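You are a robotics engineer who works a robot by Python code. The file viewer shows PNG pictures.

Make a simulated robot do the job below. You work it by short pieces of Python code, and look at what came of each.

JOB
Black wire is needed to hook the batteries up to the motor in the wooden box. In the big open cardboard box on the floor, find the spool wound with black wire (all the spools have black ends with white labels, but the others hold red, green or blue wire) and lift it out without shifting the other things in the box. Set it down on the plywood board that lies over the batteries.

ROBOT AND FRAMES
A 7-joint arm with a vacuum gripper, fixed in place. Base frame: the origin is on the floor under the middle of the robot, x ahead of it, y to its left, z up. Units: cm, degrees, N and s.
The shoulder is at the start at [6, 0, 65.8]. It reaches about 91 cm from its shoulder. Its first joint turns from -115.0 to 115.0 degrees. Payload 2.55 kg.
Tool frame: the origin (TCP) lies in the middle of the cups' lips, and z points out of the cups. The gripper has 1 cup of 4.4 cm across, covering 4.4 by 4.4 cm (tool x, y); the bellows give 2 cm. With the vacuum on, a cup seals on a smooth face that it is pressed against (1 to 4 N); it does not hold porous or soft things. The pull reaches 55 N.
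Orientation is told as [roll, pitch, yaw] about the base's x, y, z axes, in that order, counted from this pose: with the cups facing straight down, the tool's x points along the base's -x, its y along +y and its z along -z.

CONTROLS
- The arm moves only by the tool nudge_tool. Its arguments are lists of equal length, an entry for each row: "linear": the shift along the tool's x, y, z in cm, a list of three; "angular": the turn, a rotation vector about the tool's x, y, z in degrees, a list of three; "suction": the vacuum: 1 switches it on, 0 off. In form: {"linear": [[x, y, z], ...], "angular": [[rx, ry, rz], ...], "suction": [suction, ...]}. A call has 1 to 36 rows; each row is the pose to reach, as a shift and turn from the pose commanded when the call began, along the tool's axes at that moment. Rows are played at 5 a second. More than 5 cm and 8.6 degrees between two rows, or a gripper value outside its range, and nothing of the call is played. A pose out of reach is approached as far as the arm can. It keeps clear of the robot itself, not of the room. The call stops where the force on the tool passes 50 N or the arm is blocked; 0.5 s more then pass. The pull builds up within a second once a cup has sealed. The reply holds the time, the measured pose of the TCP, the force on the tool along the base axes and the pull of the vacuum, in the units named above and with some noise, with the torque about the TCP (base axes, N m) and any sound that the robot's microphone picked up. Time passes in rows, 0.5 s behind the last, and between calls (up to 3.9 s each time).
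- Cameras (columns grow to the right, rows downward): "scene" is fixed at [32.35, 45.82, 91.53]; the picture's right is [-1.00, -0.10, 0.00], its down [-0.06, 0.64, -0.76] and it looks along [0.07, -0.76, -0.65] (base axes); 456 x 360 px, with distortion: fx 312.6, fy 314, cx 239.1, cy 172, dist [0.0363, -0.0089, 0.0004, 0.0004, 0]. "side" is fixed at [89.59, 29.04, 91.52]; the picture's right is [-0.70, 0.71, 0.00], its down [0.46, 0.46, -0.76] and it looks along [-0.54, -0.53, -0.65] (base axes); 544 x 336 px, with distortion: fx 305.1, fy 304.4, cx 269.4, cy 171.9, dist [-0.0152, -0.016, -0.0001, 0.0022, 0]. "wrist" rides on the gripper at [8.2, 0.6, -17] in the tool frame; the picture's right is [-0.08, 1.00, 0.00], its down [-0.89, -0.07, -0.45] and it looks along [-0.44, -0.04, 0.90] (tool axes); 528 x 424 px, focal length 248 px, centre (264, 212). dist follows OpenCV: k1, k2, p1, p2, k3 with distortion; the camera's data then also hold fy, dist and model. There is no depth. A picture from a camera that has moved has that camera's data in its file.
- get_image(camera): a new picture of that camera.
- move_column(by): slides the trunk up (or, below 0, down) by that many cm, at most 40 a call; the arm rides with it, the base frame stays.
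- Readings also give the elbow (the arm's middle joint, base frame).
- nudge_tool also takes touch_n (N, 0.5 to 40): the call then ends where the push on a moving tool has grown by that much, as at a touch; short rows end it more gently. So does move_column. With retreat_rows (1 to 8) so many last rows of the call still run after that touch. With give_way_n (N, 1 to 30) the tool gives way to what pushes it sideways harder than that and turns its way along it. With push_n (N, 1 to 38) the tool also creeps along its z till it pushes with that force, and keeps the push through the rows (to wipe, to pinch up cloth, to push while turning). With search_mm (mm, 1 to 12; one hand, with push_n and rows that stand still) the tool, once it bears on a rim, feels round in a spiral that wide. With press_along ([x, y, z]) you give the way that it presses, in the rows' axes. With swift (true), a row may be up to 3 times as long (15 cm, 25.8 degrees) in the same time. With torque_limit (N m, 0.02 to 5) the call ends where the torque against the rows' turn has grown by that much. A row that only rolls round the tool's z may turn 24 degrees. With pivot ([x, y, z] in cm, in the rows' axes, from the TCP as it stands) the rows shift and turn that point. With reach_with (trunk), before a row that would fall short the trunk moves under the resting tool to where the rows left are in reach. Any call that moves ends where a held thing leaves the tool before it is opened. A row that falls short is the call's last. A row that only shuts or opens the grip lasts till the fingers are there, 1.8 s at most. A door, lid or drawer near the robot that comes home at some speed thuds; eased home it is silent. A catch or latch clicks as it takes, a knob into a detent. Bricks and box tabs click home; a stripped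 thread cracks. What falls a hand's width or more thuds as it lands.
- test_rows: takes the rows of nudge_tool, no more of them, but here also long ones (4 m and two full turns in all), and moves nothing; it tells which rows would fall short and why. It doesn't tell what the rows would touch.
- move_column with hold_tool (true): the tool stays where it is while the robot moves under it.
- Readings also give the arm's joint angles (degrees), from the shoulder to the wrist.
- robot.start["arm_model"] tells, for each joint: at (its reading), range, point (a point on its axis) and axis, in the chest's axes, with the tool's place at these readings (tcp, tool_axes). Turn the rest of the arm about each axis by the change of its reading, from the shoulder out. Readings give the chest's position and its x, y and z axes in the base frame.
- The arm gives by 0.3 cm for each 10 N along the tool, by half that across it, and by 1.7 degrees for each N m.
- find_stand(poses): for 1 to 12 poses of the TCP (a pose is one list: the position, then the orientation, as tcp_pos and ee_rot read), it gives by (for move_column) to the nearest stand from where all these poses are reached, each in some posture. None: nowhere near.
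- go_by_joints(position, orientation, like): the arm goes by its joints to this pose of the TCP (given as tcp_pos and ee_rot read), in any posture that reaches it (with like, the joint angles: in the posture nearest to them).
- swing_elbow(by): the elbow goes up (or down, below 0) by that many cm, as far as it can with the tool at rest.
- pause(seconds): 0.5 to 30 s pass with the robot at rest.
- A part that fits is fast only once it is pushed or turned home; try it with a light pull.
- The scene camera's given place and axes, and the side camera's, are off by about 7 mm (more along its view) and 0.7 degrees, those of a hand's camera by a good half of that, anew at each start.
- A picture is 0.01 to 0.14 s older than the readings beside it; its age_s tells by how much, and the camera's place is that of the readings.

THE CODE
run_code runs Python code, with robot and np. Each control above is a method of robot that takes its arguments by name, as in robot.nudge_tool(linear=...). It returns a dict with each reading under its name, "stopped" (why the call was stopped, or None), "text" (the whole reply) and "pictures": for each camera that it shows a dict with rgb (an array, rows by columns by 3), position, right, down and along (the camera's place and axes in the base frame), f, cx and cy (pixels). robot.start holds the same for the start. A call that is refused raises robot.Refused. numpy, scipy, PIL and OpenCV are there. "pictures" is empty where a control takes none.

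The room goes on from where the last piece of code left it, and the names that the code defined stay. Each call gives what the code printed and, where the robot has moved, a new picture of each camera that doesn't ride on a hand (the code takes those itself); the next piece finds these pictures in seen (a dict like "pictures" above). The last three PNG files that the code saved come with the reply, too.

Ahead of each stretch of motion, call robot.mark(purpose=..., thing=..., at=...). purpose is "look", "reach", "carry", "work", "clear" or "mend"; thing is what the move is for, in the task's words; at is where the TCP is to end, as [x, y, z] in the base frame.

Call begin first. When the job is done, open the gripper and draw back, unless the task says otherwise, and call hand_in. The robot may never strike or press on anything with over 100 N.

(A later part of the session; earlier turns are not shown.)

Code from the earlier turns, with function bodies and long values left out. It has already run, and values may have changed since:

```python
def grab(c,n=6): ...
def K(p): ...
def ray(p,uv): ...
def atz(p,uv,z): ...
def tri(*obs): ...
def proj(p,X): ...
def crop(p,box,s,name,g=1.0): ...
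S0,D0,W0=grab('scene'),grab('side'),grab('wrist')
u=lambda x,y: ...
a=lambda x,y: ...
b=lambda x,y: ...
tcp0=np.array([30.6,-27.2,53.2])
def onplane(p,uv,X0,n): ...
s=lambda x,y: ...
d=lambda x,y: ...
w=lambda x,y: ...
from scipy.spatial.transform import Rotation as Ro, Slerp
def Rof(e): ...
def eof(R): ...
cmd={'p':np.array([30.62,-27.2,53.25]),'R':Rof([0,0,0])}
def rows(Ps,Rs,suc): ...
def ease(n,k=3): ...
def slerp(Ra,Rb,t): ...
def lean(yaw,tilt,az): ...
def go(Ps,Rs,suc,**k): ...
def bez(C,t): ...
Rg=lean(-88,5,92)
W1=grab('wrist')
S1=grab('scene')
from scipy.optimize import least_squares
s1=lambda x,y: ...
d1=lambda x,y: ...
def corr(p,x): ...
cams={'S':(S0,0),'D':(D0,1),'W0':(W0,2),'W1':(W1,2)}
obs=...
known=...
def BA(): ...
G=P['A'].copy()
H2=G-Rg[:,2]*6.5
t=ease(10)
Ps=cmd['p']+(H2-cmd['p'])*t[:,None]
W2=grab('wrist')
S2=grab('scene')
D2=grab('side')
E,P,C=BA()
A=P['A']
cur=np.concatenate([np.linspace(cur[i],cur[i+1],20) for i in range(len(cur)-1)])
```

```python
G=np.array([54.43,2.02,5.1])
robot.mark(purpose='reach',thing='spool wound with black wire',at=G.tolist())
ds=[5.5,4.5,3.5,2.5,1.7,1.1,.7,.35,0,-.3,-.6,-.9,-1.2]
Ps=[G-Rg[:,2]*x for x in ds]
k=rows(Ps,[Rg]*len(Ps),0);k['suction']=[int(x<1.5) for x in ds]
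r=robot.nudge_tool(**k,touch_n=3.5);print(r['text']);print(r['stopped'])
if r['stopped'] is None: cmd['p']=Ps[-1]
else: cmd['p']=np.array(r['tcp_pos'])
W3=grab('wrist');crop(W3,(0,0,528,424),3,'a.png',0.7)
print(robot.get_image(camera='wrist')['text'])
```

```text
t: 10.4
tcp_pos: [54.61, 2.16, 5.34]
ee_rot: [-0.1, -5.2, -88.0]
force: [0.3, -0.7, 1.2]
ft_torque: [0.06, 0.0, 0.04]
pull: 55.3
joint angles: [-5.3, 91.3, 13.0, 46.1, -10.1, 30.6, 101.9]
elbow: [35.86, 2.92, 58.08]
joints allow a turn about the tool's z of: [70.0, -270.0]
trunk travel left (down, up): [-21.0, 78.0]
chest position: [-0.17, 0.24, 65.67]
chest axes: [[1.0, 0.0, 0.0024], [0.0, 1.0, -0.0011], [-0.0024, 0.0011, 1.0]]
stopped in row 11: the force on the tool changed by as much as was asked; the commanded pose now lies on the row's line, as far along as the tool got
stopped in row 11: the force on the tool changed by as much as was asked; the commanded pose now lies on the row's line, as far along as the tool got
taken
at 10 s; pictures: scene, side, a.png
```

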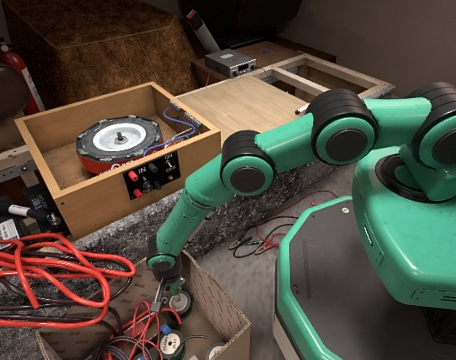

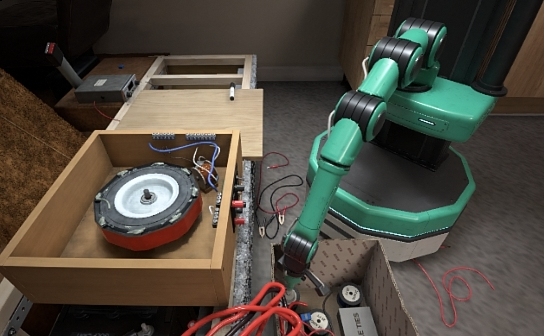

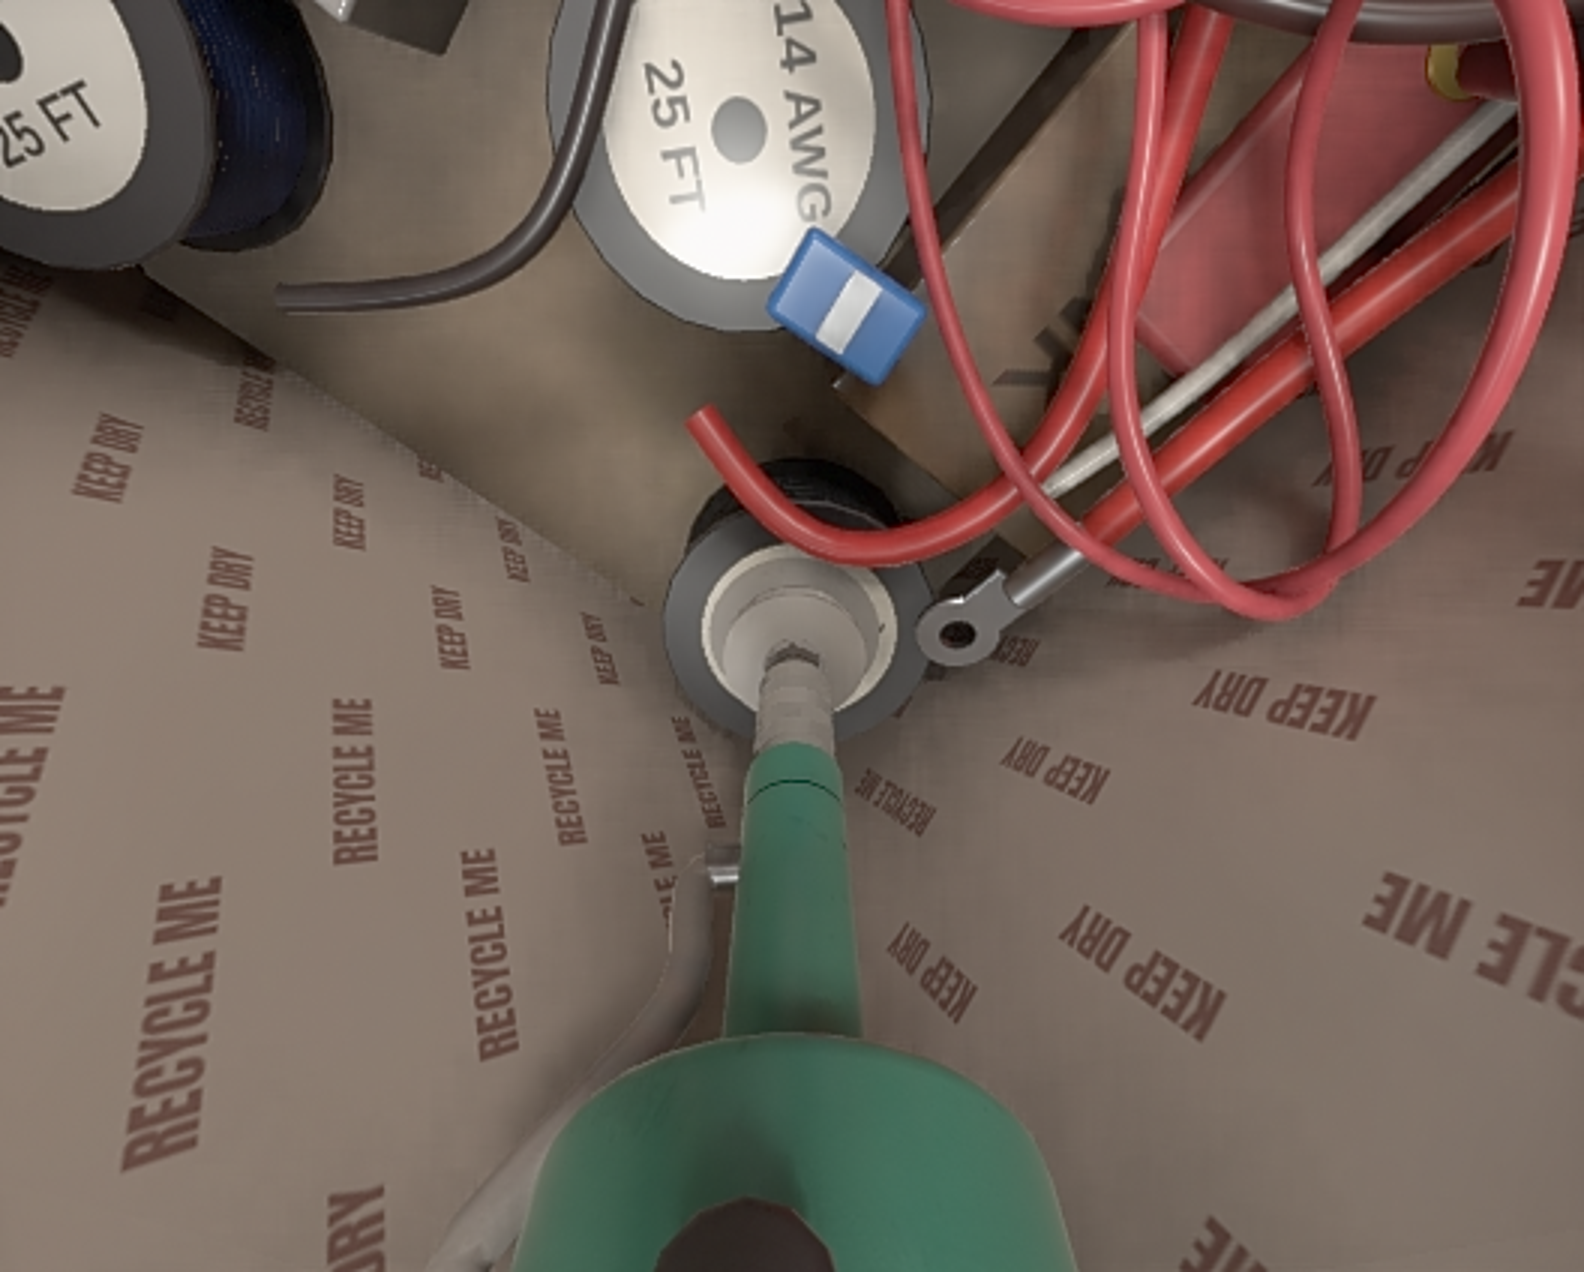

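```python
cmd['p']=np.array([54.43,2.04,5.33]);g=cmd['p'].copy()
Ps=[g+x for x in np.array([[-.3,0,.15],[-.6,-.03,.35],[-.7,-.05,.8],[-.7,-.08,1.8],[-.7,-.08,3.3],[-.7,-.05,4.8],[-.7,0,6.3],[-.7,0,7.8],[-.6,.15,9.2]])]
robot.mark(purpose='carry',thing='spool wound with black wire',at=Ps[-1].round(1).tolist())
r=go(Ps,[Rg]*len(Ps),1,touch_n=7)
W4=grab('wrist');S4=grab('scene');crop(W4,(0,0,528,424),3,'a.png',0.7);crop(S4,(100,230,260,360),8,'b.png',0.6)
```

```text
t: 15.5
tcp_pos: [53.94, 2.29, 14.46]
ee_rot: [-0.2, -5.3, -88.0]
force: [-0.1, -0.4, -2.0]
ft_torque: [-0.01, 0.07, 0.01]
pull: 55.5
joint angles: [-5.6, 69.9, 19.1, 63.4, -10.9, 28.7, 103.2]
elbow: [36.36, 3.13, 67.9]
joints allow a turn about the tool's z of: [70.0, -270.0]
trunk travel left (down, up): [-21.0, 78.0]
chest position: [-0.15, 0.25, 65.68]
chest axes: [[1.0, 0.0, 0.0022], [0.0, 1.0, -0.0012], [-0.0022, 0.0012, 1.0]]
at 16 s; pictures: scene, side, a.png, b.png
```

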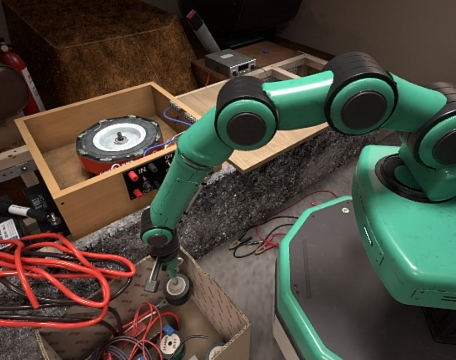

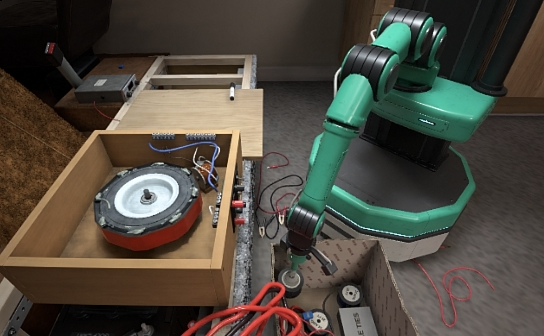

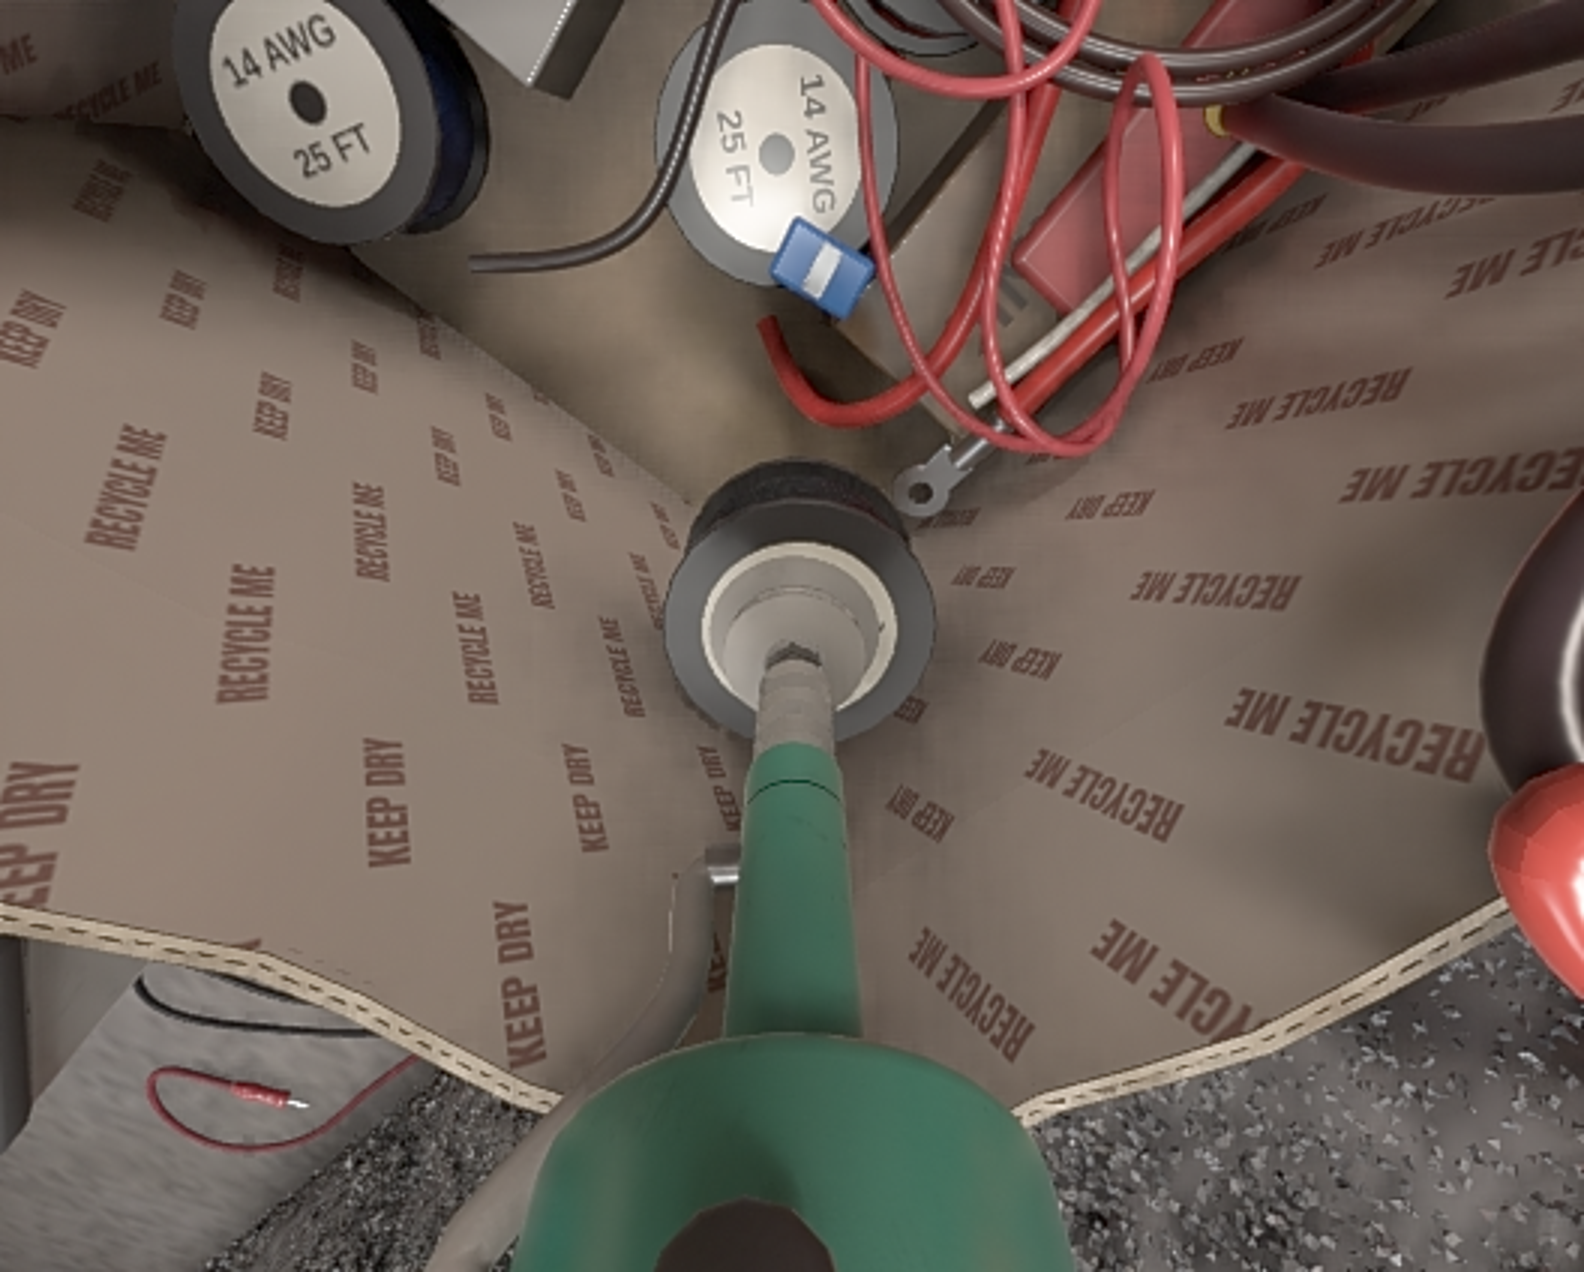

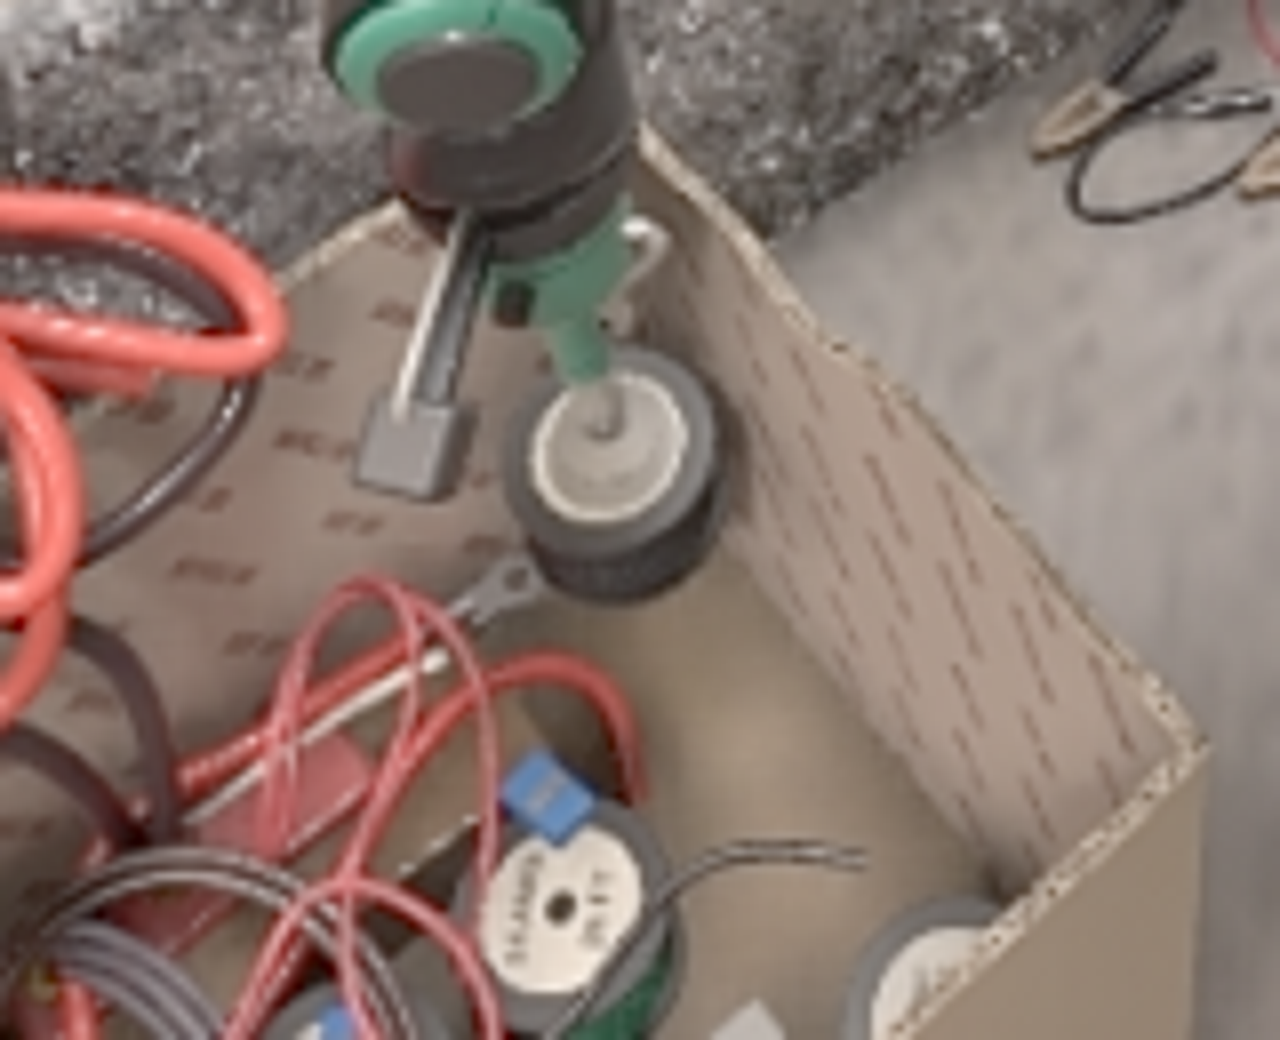

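```python
from scipy.interpolate import PchipInterpolator
def spline(Wp,t):
    Wp=np.array(Wp,float);L=np.r_[0,np.cumsum(np.linalg.norm(np.diff(Wp,axis=0),axis=1))]
    X=PchipInterpolator(L,Wp)(np.linspace(0,L[-1],600))
    L=np.r_[0,np.cumsum(np.linalg.norm(np.diff(X,axis=0),axis=1))]
    return np.stack([np.interp(np.array(t)*L[-1],L,X[:,i]) for i in range(3)],1)
T=np.array([36.5,-50,41.])
t=ease(32,4)
Pc=spline([cmd['p'],[53.8,3.6,21],[53.3,4.8,30],[51.5,3.2,39],[46,-6.5,49],[38.5,-24,53],[36.6,-41,50.5],[36.5,-48.3,45.5],T],t)
print(Pc.round(1),np.linalg.norm(np.diff(Pc,axis=0),axis=1).max())
print(robot.test_rows(**rows(list(Pc)+[T-[0,0,4]],[Rg]*33,1))['text'])
```

```text
[[ 53.8   2.4  15.3]
 [ 53.8   2.8  16.8]
 [ 53.8   3.3  19.1]
 [ 53.8   3.8  22.2]
 [ 53.6   4.4  25.3]
 [ 53.4   4.7  28.4]
 [ 53.1   4.7  31.6]
 [ 52.6   4.3  34.6]
 [ 51.9   3.6  37.6]
 [ 51.    2.6  40.4]
 [ 50.    1.   42.9]
 [ 48.9  -1.   45.1]
 [ 47.7  -3.2  47. ]
 [ 46.4  -5.6  48.6]
 [ 45.1  -8.2  49.7]
 [ 43.7 -10.9  50.7]
 [ 42.3 -13.6  51.5]
 [ 41.  -16.4  52.1]
 [ 39.8 -19.2  52.6]
 [ 38.9 -22.2  52.9]
 [ 38.3 -25.3  53. ]
 [ 37.8 -28.4  52.8]
 [ 37.4 -31.5  52.4]
 [ 37.  -34.6  52. ]
 [ 36.8 -37.7  51.3]
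 [ 36.6 -40.7  50.6]
 [ 36.6 -43.6  49.4]
 [ 36.5 -46.2  47.7]
 [ 36.5 -48.4  45.4]
 [ 36.5 -49.4  43.3]
 [ 36.5 -49.8  41.8]
 [ 36.5 -50.   41. ]] 3.1450474296143622
would fall short: row 26, 27, 28, 29 (row 26: joint 6 at its end (1 is at the shoulder); short by 0.9 cm and 0.0 degrees; another posture of the arm reaches the last pose; with reach_with the robot looks for a place from which the rows are in reach)
at 16 s; pictures: scene, side
```

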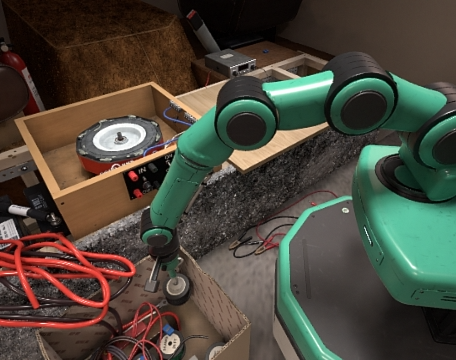

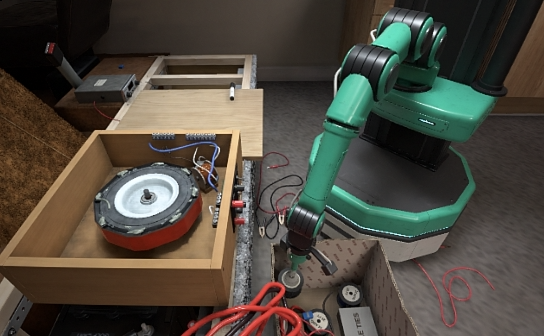

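```python
T=np.array([35,-48,41.])
t=ease(30,4)
Pc=spline([cmd['p'],[53.8,3.6,21],[53.3,4.8,30],[51.2,3.2,38],[44,-7,46],[35.3,-24,48],[34.4,-38,47],[34.9,-46,44.5],T],t)
print(Pc.round(1),np.linalg.norm(np.diff(Pc,axis=0),axis=1).max())
print(robot.test_rows(**rows(list(Pc)+[T-[0,0,3],T+[0,0,3],T+[-1,2,7],T+[-3,5,10]],[Rg]*34,1))['text'])
```

```text
[[ 53.8   2.4  15.3]
 [ 53.8   2.8  16.8]
 [ 53.8   3.3  19.2]
 [ 53.8   3.8  22.3]
 [ 53.7   4.4  25.4]
 [ 53.4   4.7  28.5]
 [ 53.1   4.7  31.7]
 [ 52.4   4.2  34.7]
 [ 51.4   3.4  37.6]
 [ 50.1   2.   40.1]
 [ 48.6   0.   42.1]
 [ 47.1  -2.2  43.8]
 [ 45.5  -4.6  45.1]
 [ 43.9  -7.1  46. ]
 [ 42.2  -9.7  46.6]
 [ 40.5 -12.4  47. ]
 [ 38.8 -15.   47.4]
 [ 37.3 -17.8  47.7]
 [ 36.1 -20.7  47.9]
 [ 35.3 -23.7  48. ]
 [ 35.  -26.9  47.9]
 [ 34.7 -30.   47.8]
 [ 34.5 -33.2  47.5]
 [ 34.4 -36.3  47.2]
 [ 34.4 -39.5  46.8]
 [ 34.6 -42.5  46.1]
 [ 34.9 -45.4  44.9]
 [ 35.  -47.1  43.2]
 [ 35.  -47.7  41.7]
 [ 35.  -48.   41. ]] 3.1640145551384355
every row is in reach
at 16 s; pictures: scene, side
```

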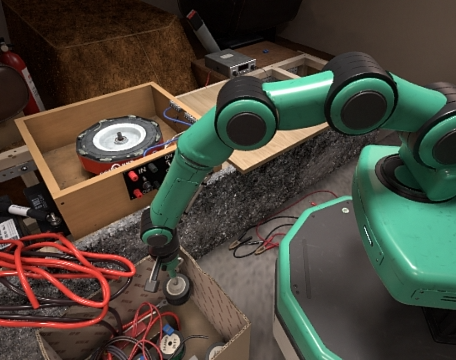

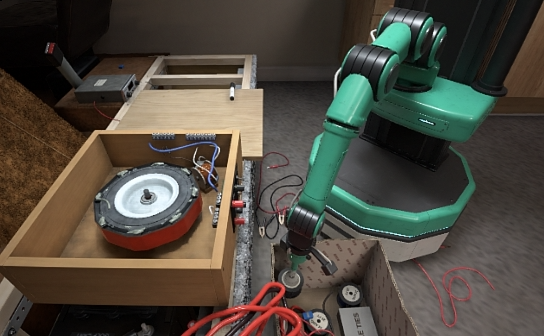

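```python
robot.mark(purpose='carry',thing='spool wound with black wire',at=[35,-48,39])
r=go(Pc,[Rg]*len(Pc),1)
if r['stopped'] is None and r['pull']>40:
    Ps=[T-[0,0,x] for x in np.arange(.3,3.7,.25)]
    r=go(Ps,[Rg]*len(Ps),1,touch_n=3)
W5=grab('wrist');S5=grab('scene');D5=grab('side')
crop(W5,(0,0,528,424),2,'a.png',0.8);crop(S5,(170,40,350,190),7,'b.png',0.7);crop(D5,(110,30,290,170),7,'c.png',0.7)
```

```text
t: 22.0
tcp_pos: [35.12, -47.92, 40.8]
ee_rot: [-0.1, -5.0, -88.0]
force: [0.0, -0.5, -1.4]
ft_torque: [-0.03, 0.01, 0.02]
pull: 54.5
joint angles: [57.4, 44.9, 11.1, 68.3, -3.4, 51.6, 32.6]
elbow: [19.97, -22.18, 82.71]
joints allow a turn about the tool's z of: [140.0, -200.0]
trunk travel left (down, up): [-21.0, 78.0]
chest position: [-0.05, 0.26, 65.69]
chest axes: [[1.0, 0.0, 0.0019], [0.0, 1.0, -0.0027], [-0.0019, 0.0027, 1.0]]
t: 24.3
tcp_pos: [35.07, -47.8, 38.9]
ee_rot: [-0.1, -5.0, -88.0]
force: [-0.4, -0.1, -1.3]
ft_torque: [-0.01, 0.0, 0.01]
pull: 54.6
joint angles: [57.5, 46.5, 11.8, 67.9, -3.5, 49.8, 32.6]
elbow: [20.43, -22.47, 81.99]
joints allow a turn about the tool's z of: [140.0, -200.0]
trunk travel left (down, up): [-21.0, 78.0]
chest position: [-0.05, 0.26, 65.69]
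chest axes: [[1.0, 0.0, 0.0019], [0.0, 1.0, -0.0027], [-0.0019, 0.0027, 1.0]]
stopped in row 9: the force on the tool changed by as much as was asked; the commanded pose now lies on the row's line, as far along as the tool got
at 24 s; pictures: scene, side, a.png, b.png, c.png
```

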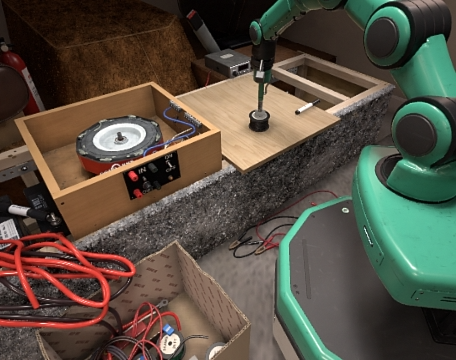

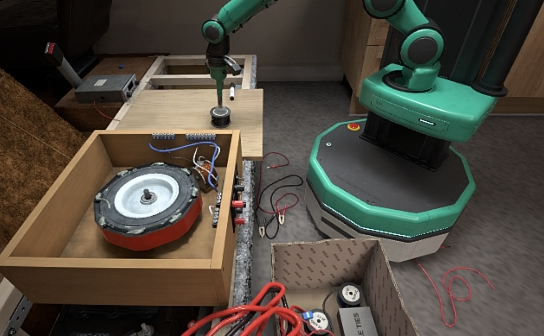

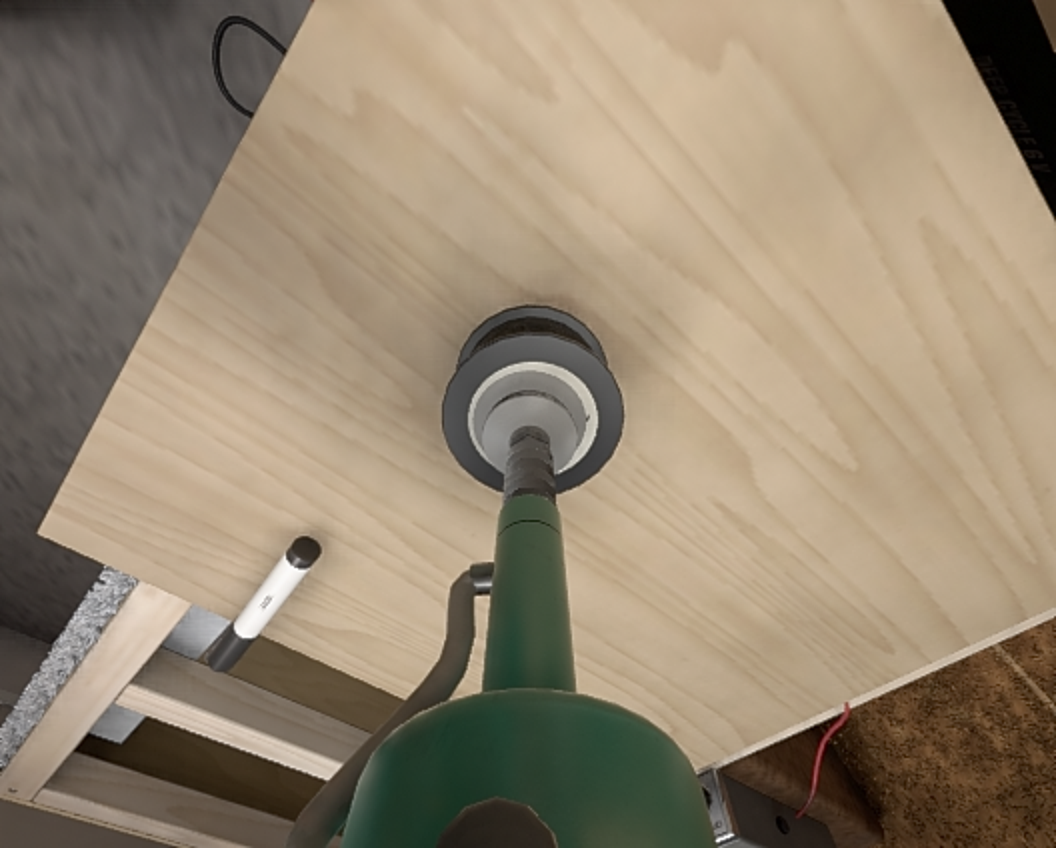

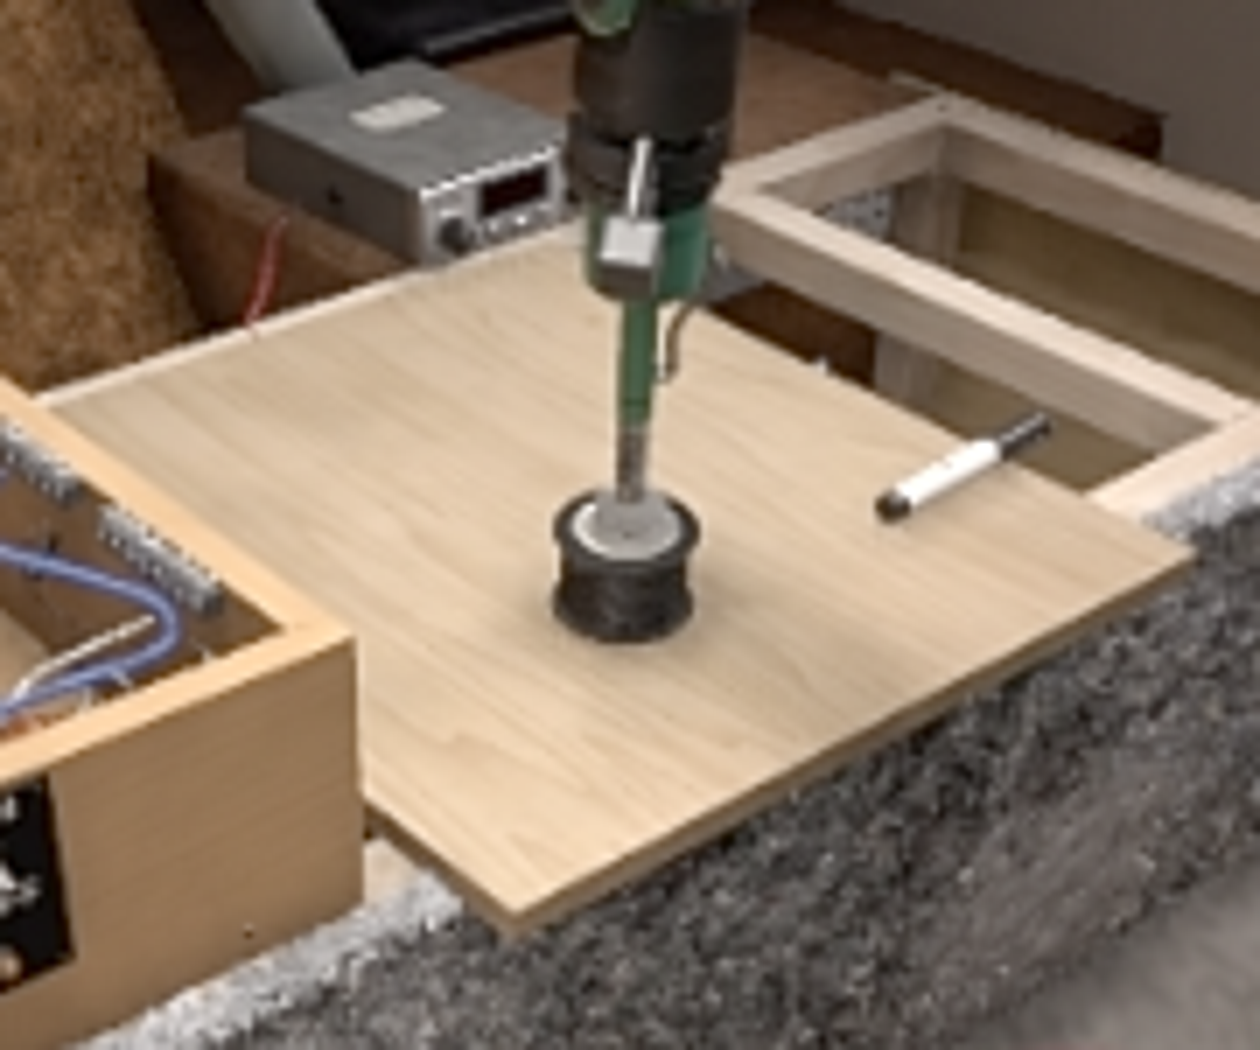

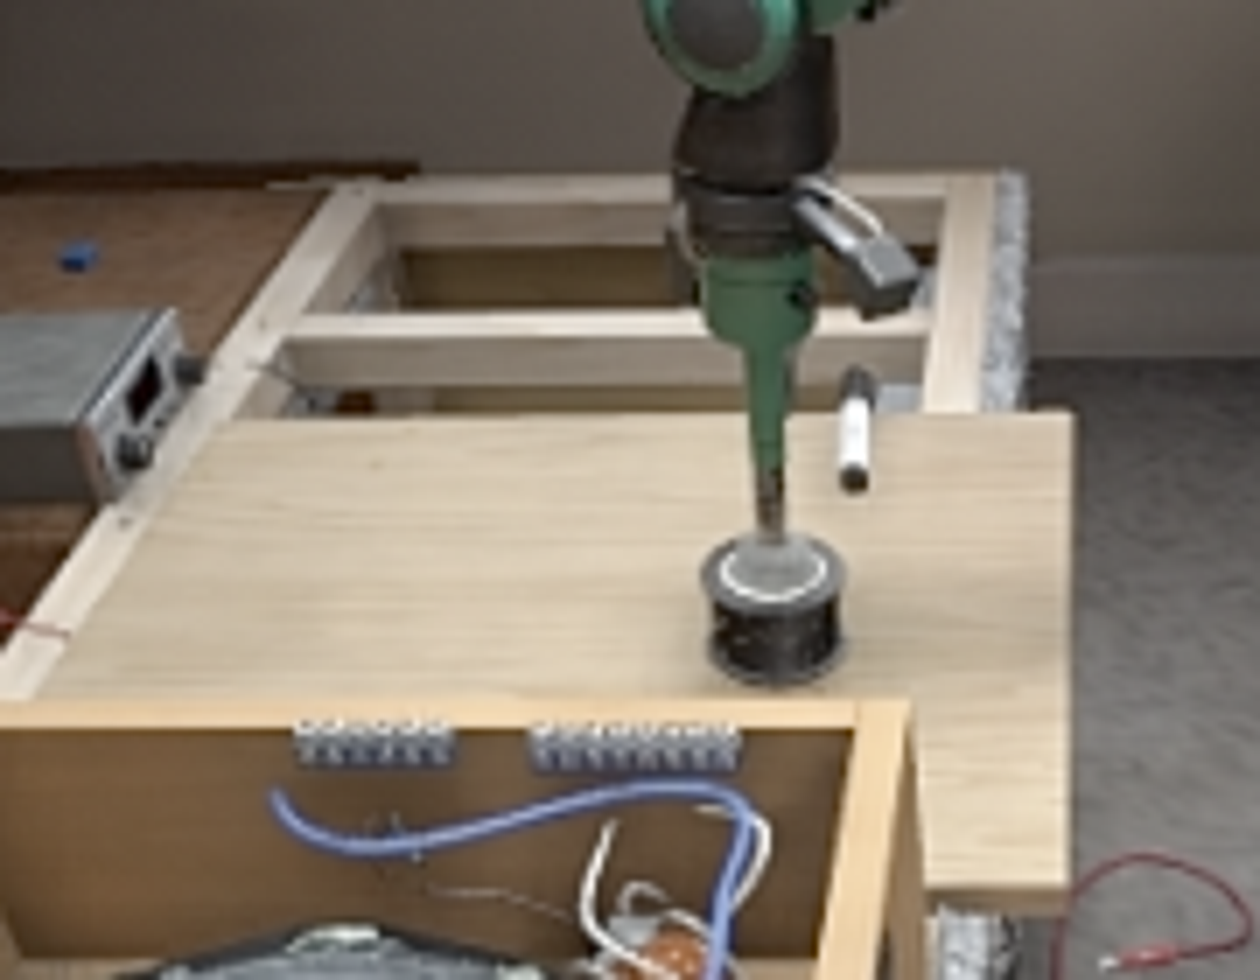

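```python
g=cmd['p'].copy()
end=np.array([32,-43,51.])
robot.mark(purpose='clear',thing='spool wound with black wire',at=end.tolist())
Ps=[g]*5+list(spline([g,g+[0,0.1,4],g+[-1,2,9],end],ease(8)))
r=go(Ps,[cmd['R']]*len(Ps),0)
W6=grab('wrist');S6=grab('scene');D6=grab('side')
crop(W6,(0,0,528,424),2,'a.png',0.8);crop(S6,(170,40,350,190),6,'b.png',0.7)
top=np.hstack([S0['rgb'][230:360,20:260],S6['rgb'][230:360,20:260]]);bot=np.hstack([D0['rgb'][230:336,190:430],D6['rgb'][230:336,190:430]])
crop({'rgb':np.vstack([top,bot])},(0,0,480,236),4,'c.png',0.7)
```

```text
t: 27.8
tcp_pos: [32.03, -43.25, 50.63]
ee_rot: [-0.2, -4.9, -88.0]
force: [0.9, 0.3, -0.6]
ft_torque: [-0.01, 0.0, -0.03]
pull: 0.0
joint angles: [57.5, 28.1, 5.9, 85.8, -3.2, 56.0, 32.1]
elbow: [16.42, -16.03, 90.75]
joints allow a turn about the tool's z of: [140.0, -200.0]
trunk travel left (down, up): [-21.0, 78.0]
chest position: [0.04, -0.03, 65.73]
chest axes: [[1.0, 0.0, -0.0003], [0.0, 1.0, 0.0005], [0.0003, -0.0005, 1.0]]
at 28 s; pictures: scene, side, a.png, b.png, c.png
```

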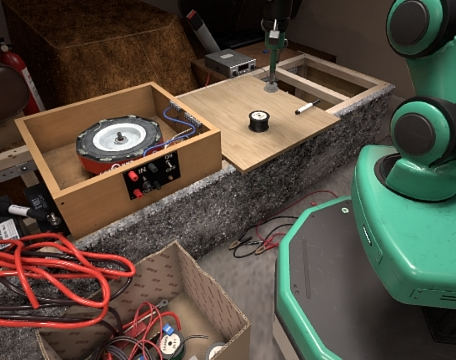

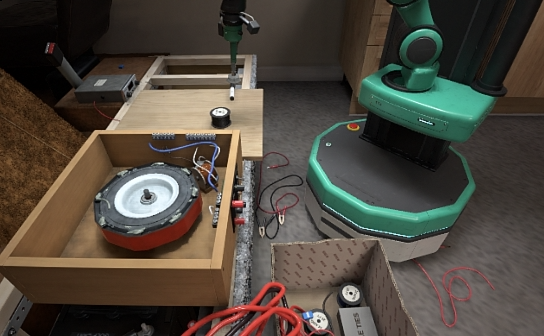

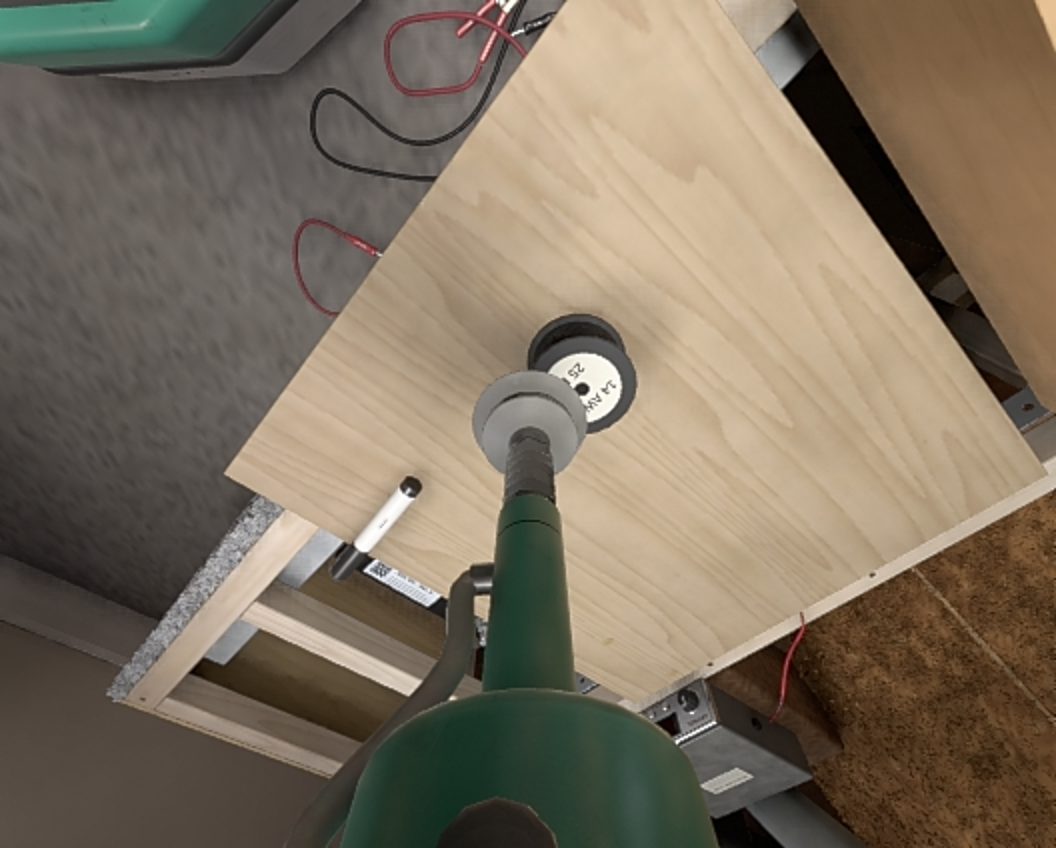

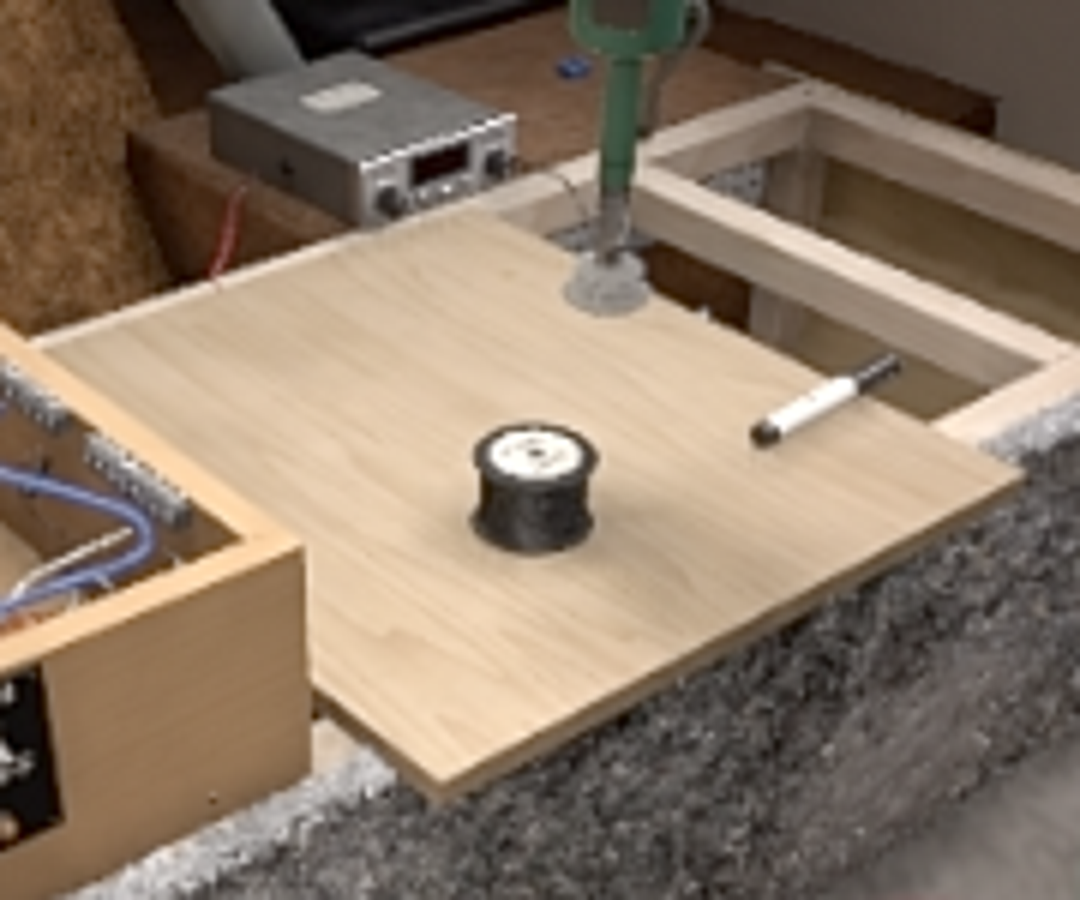

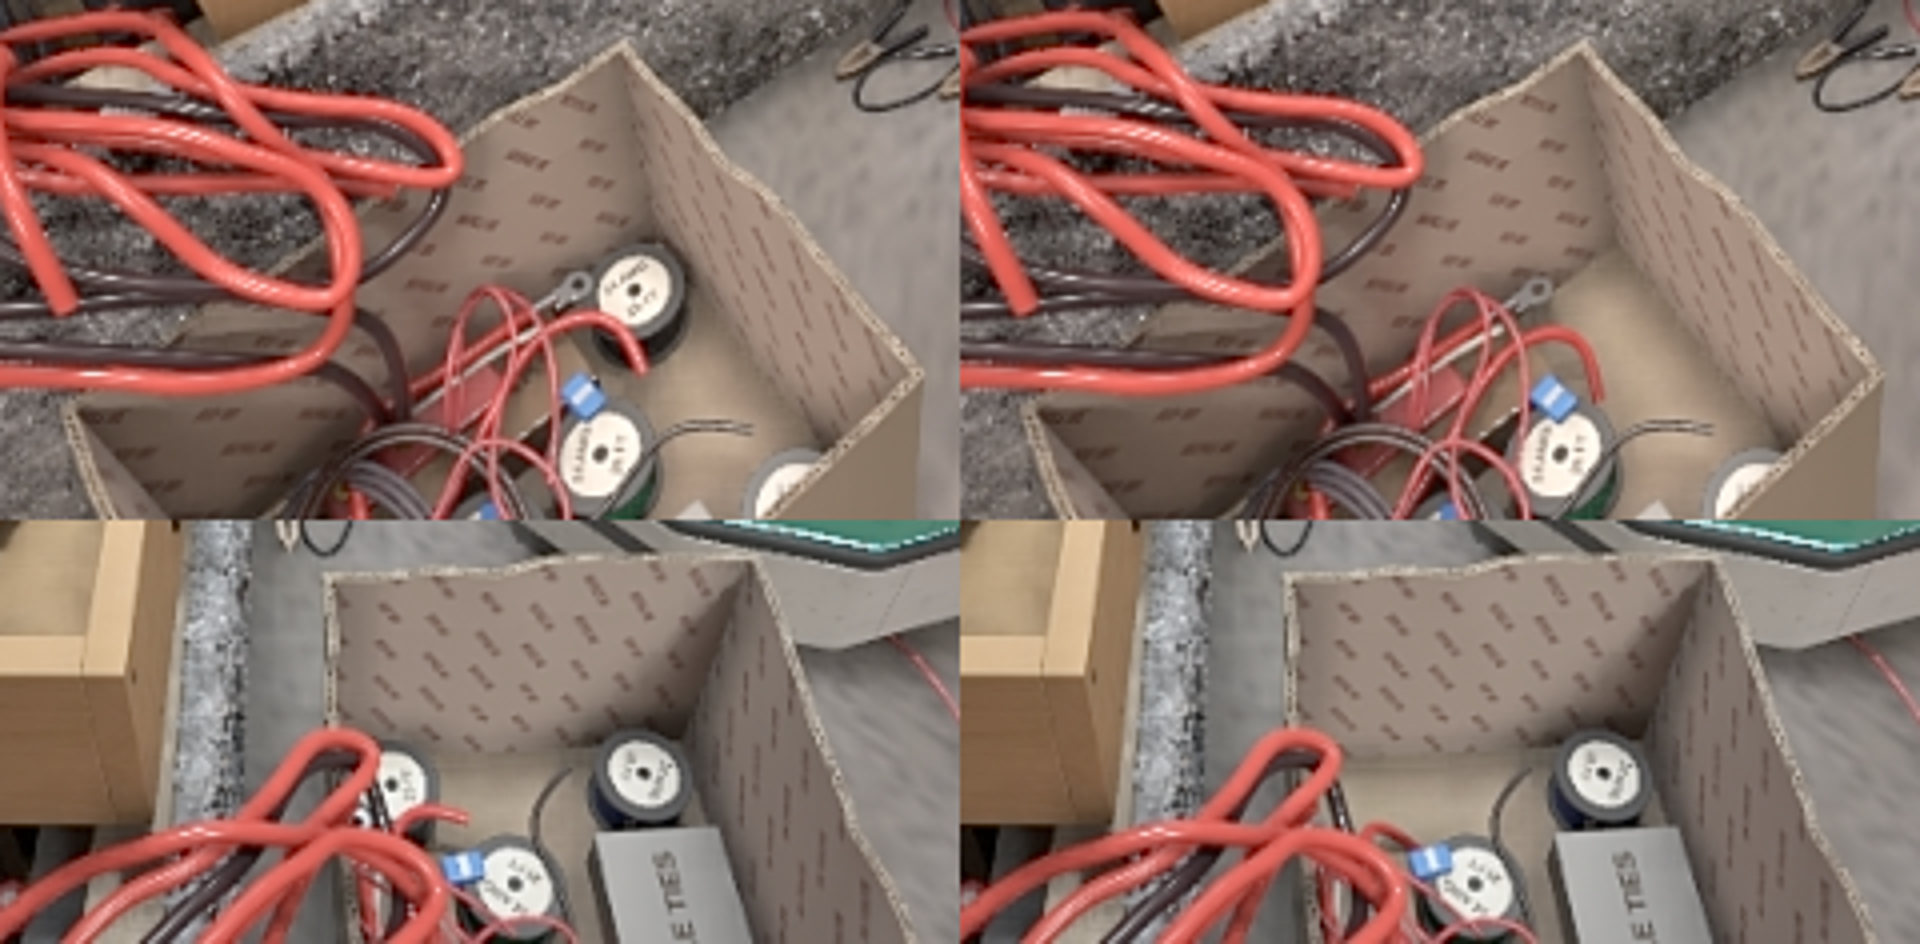

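Request:
hand_in()

```text
Handed in.
```

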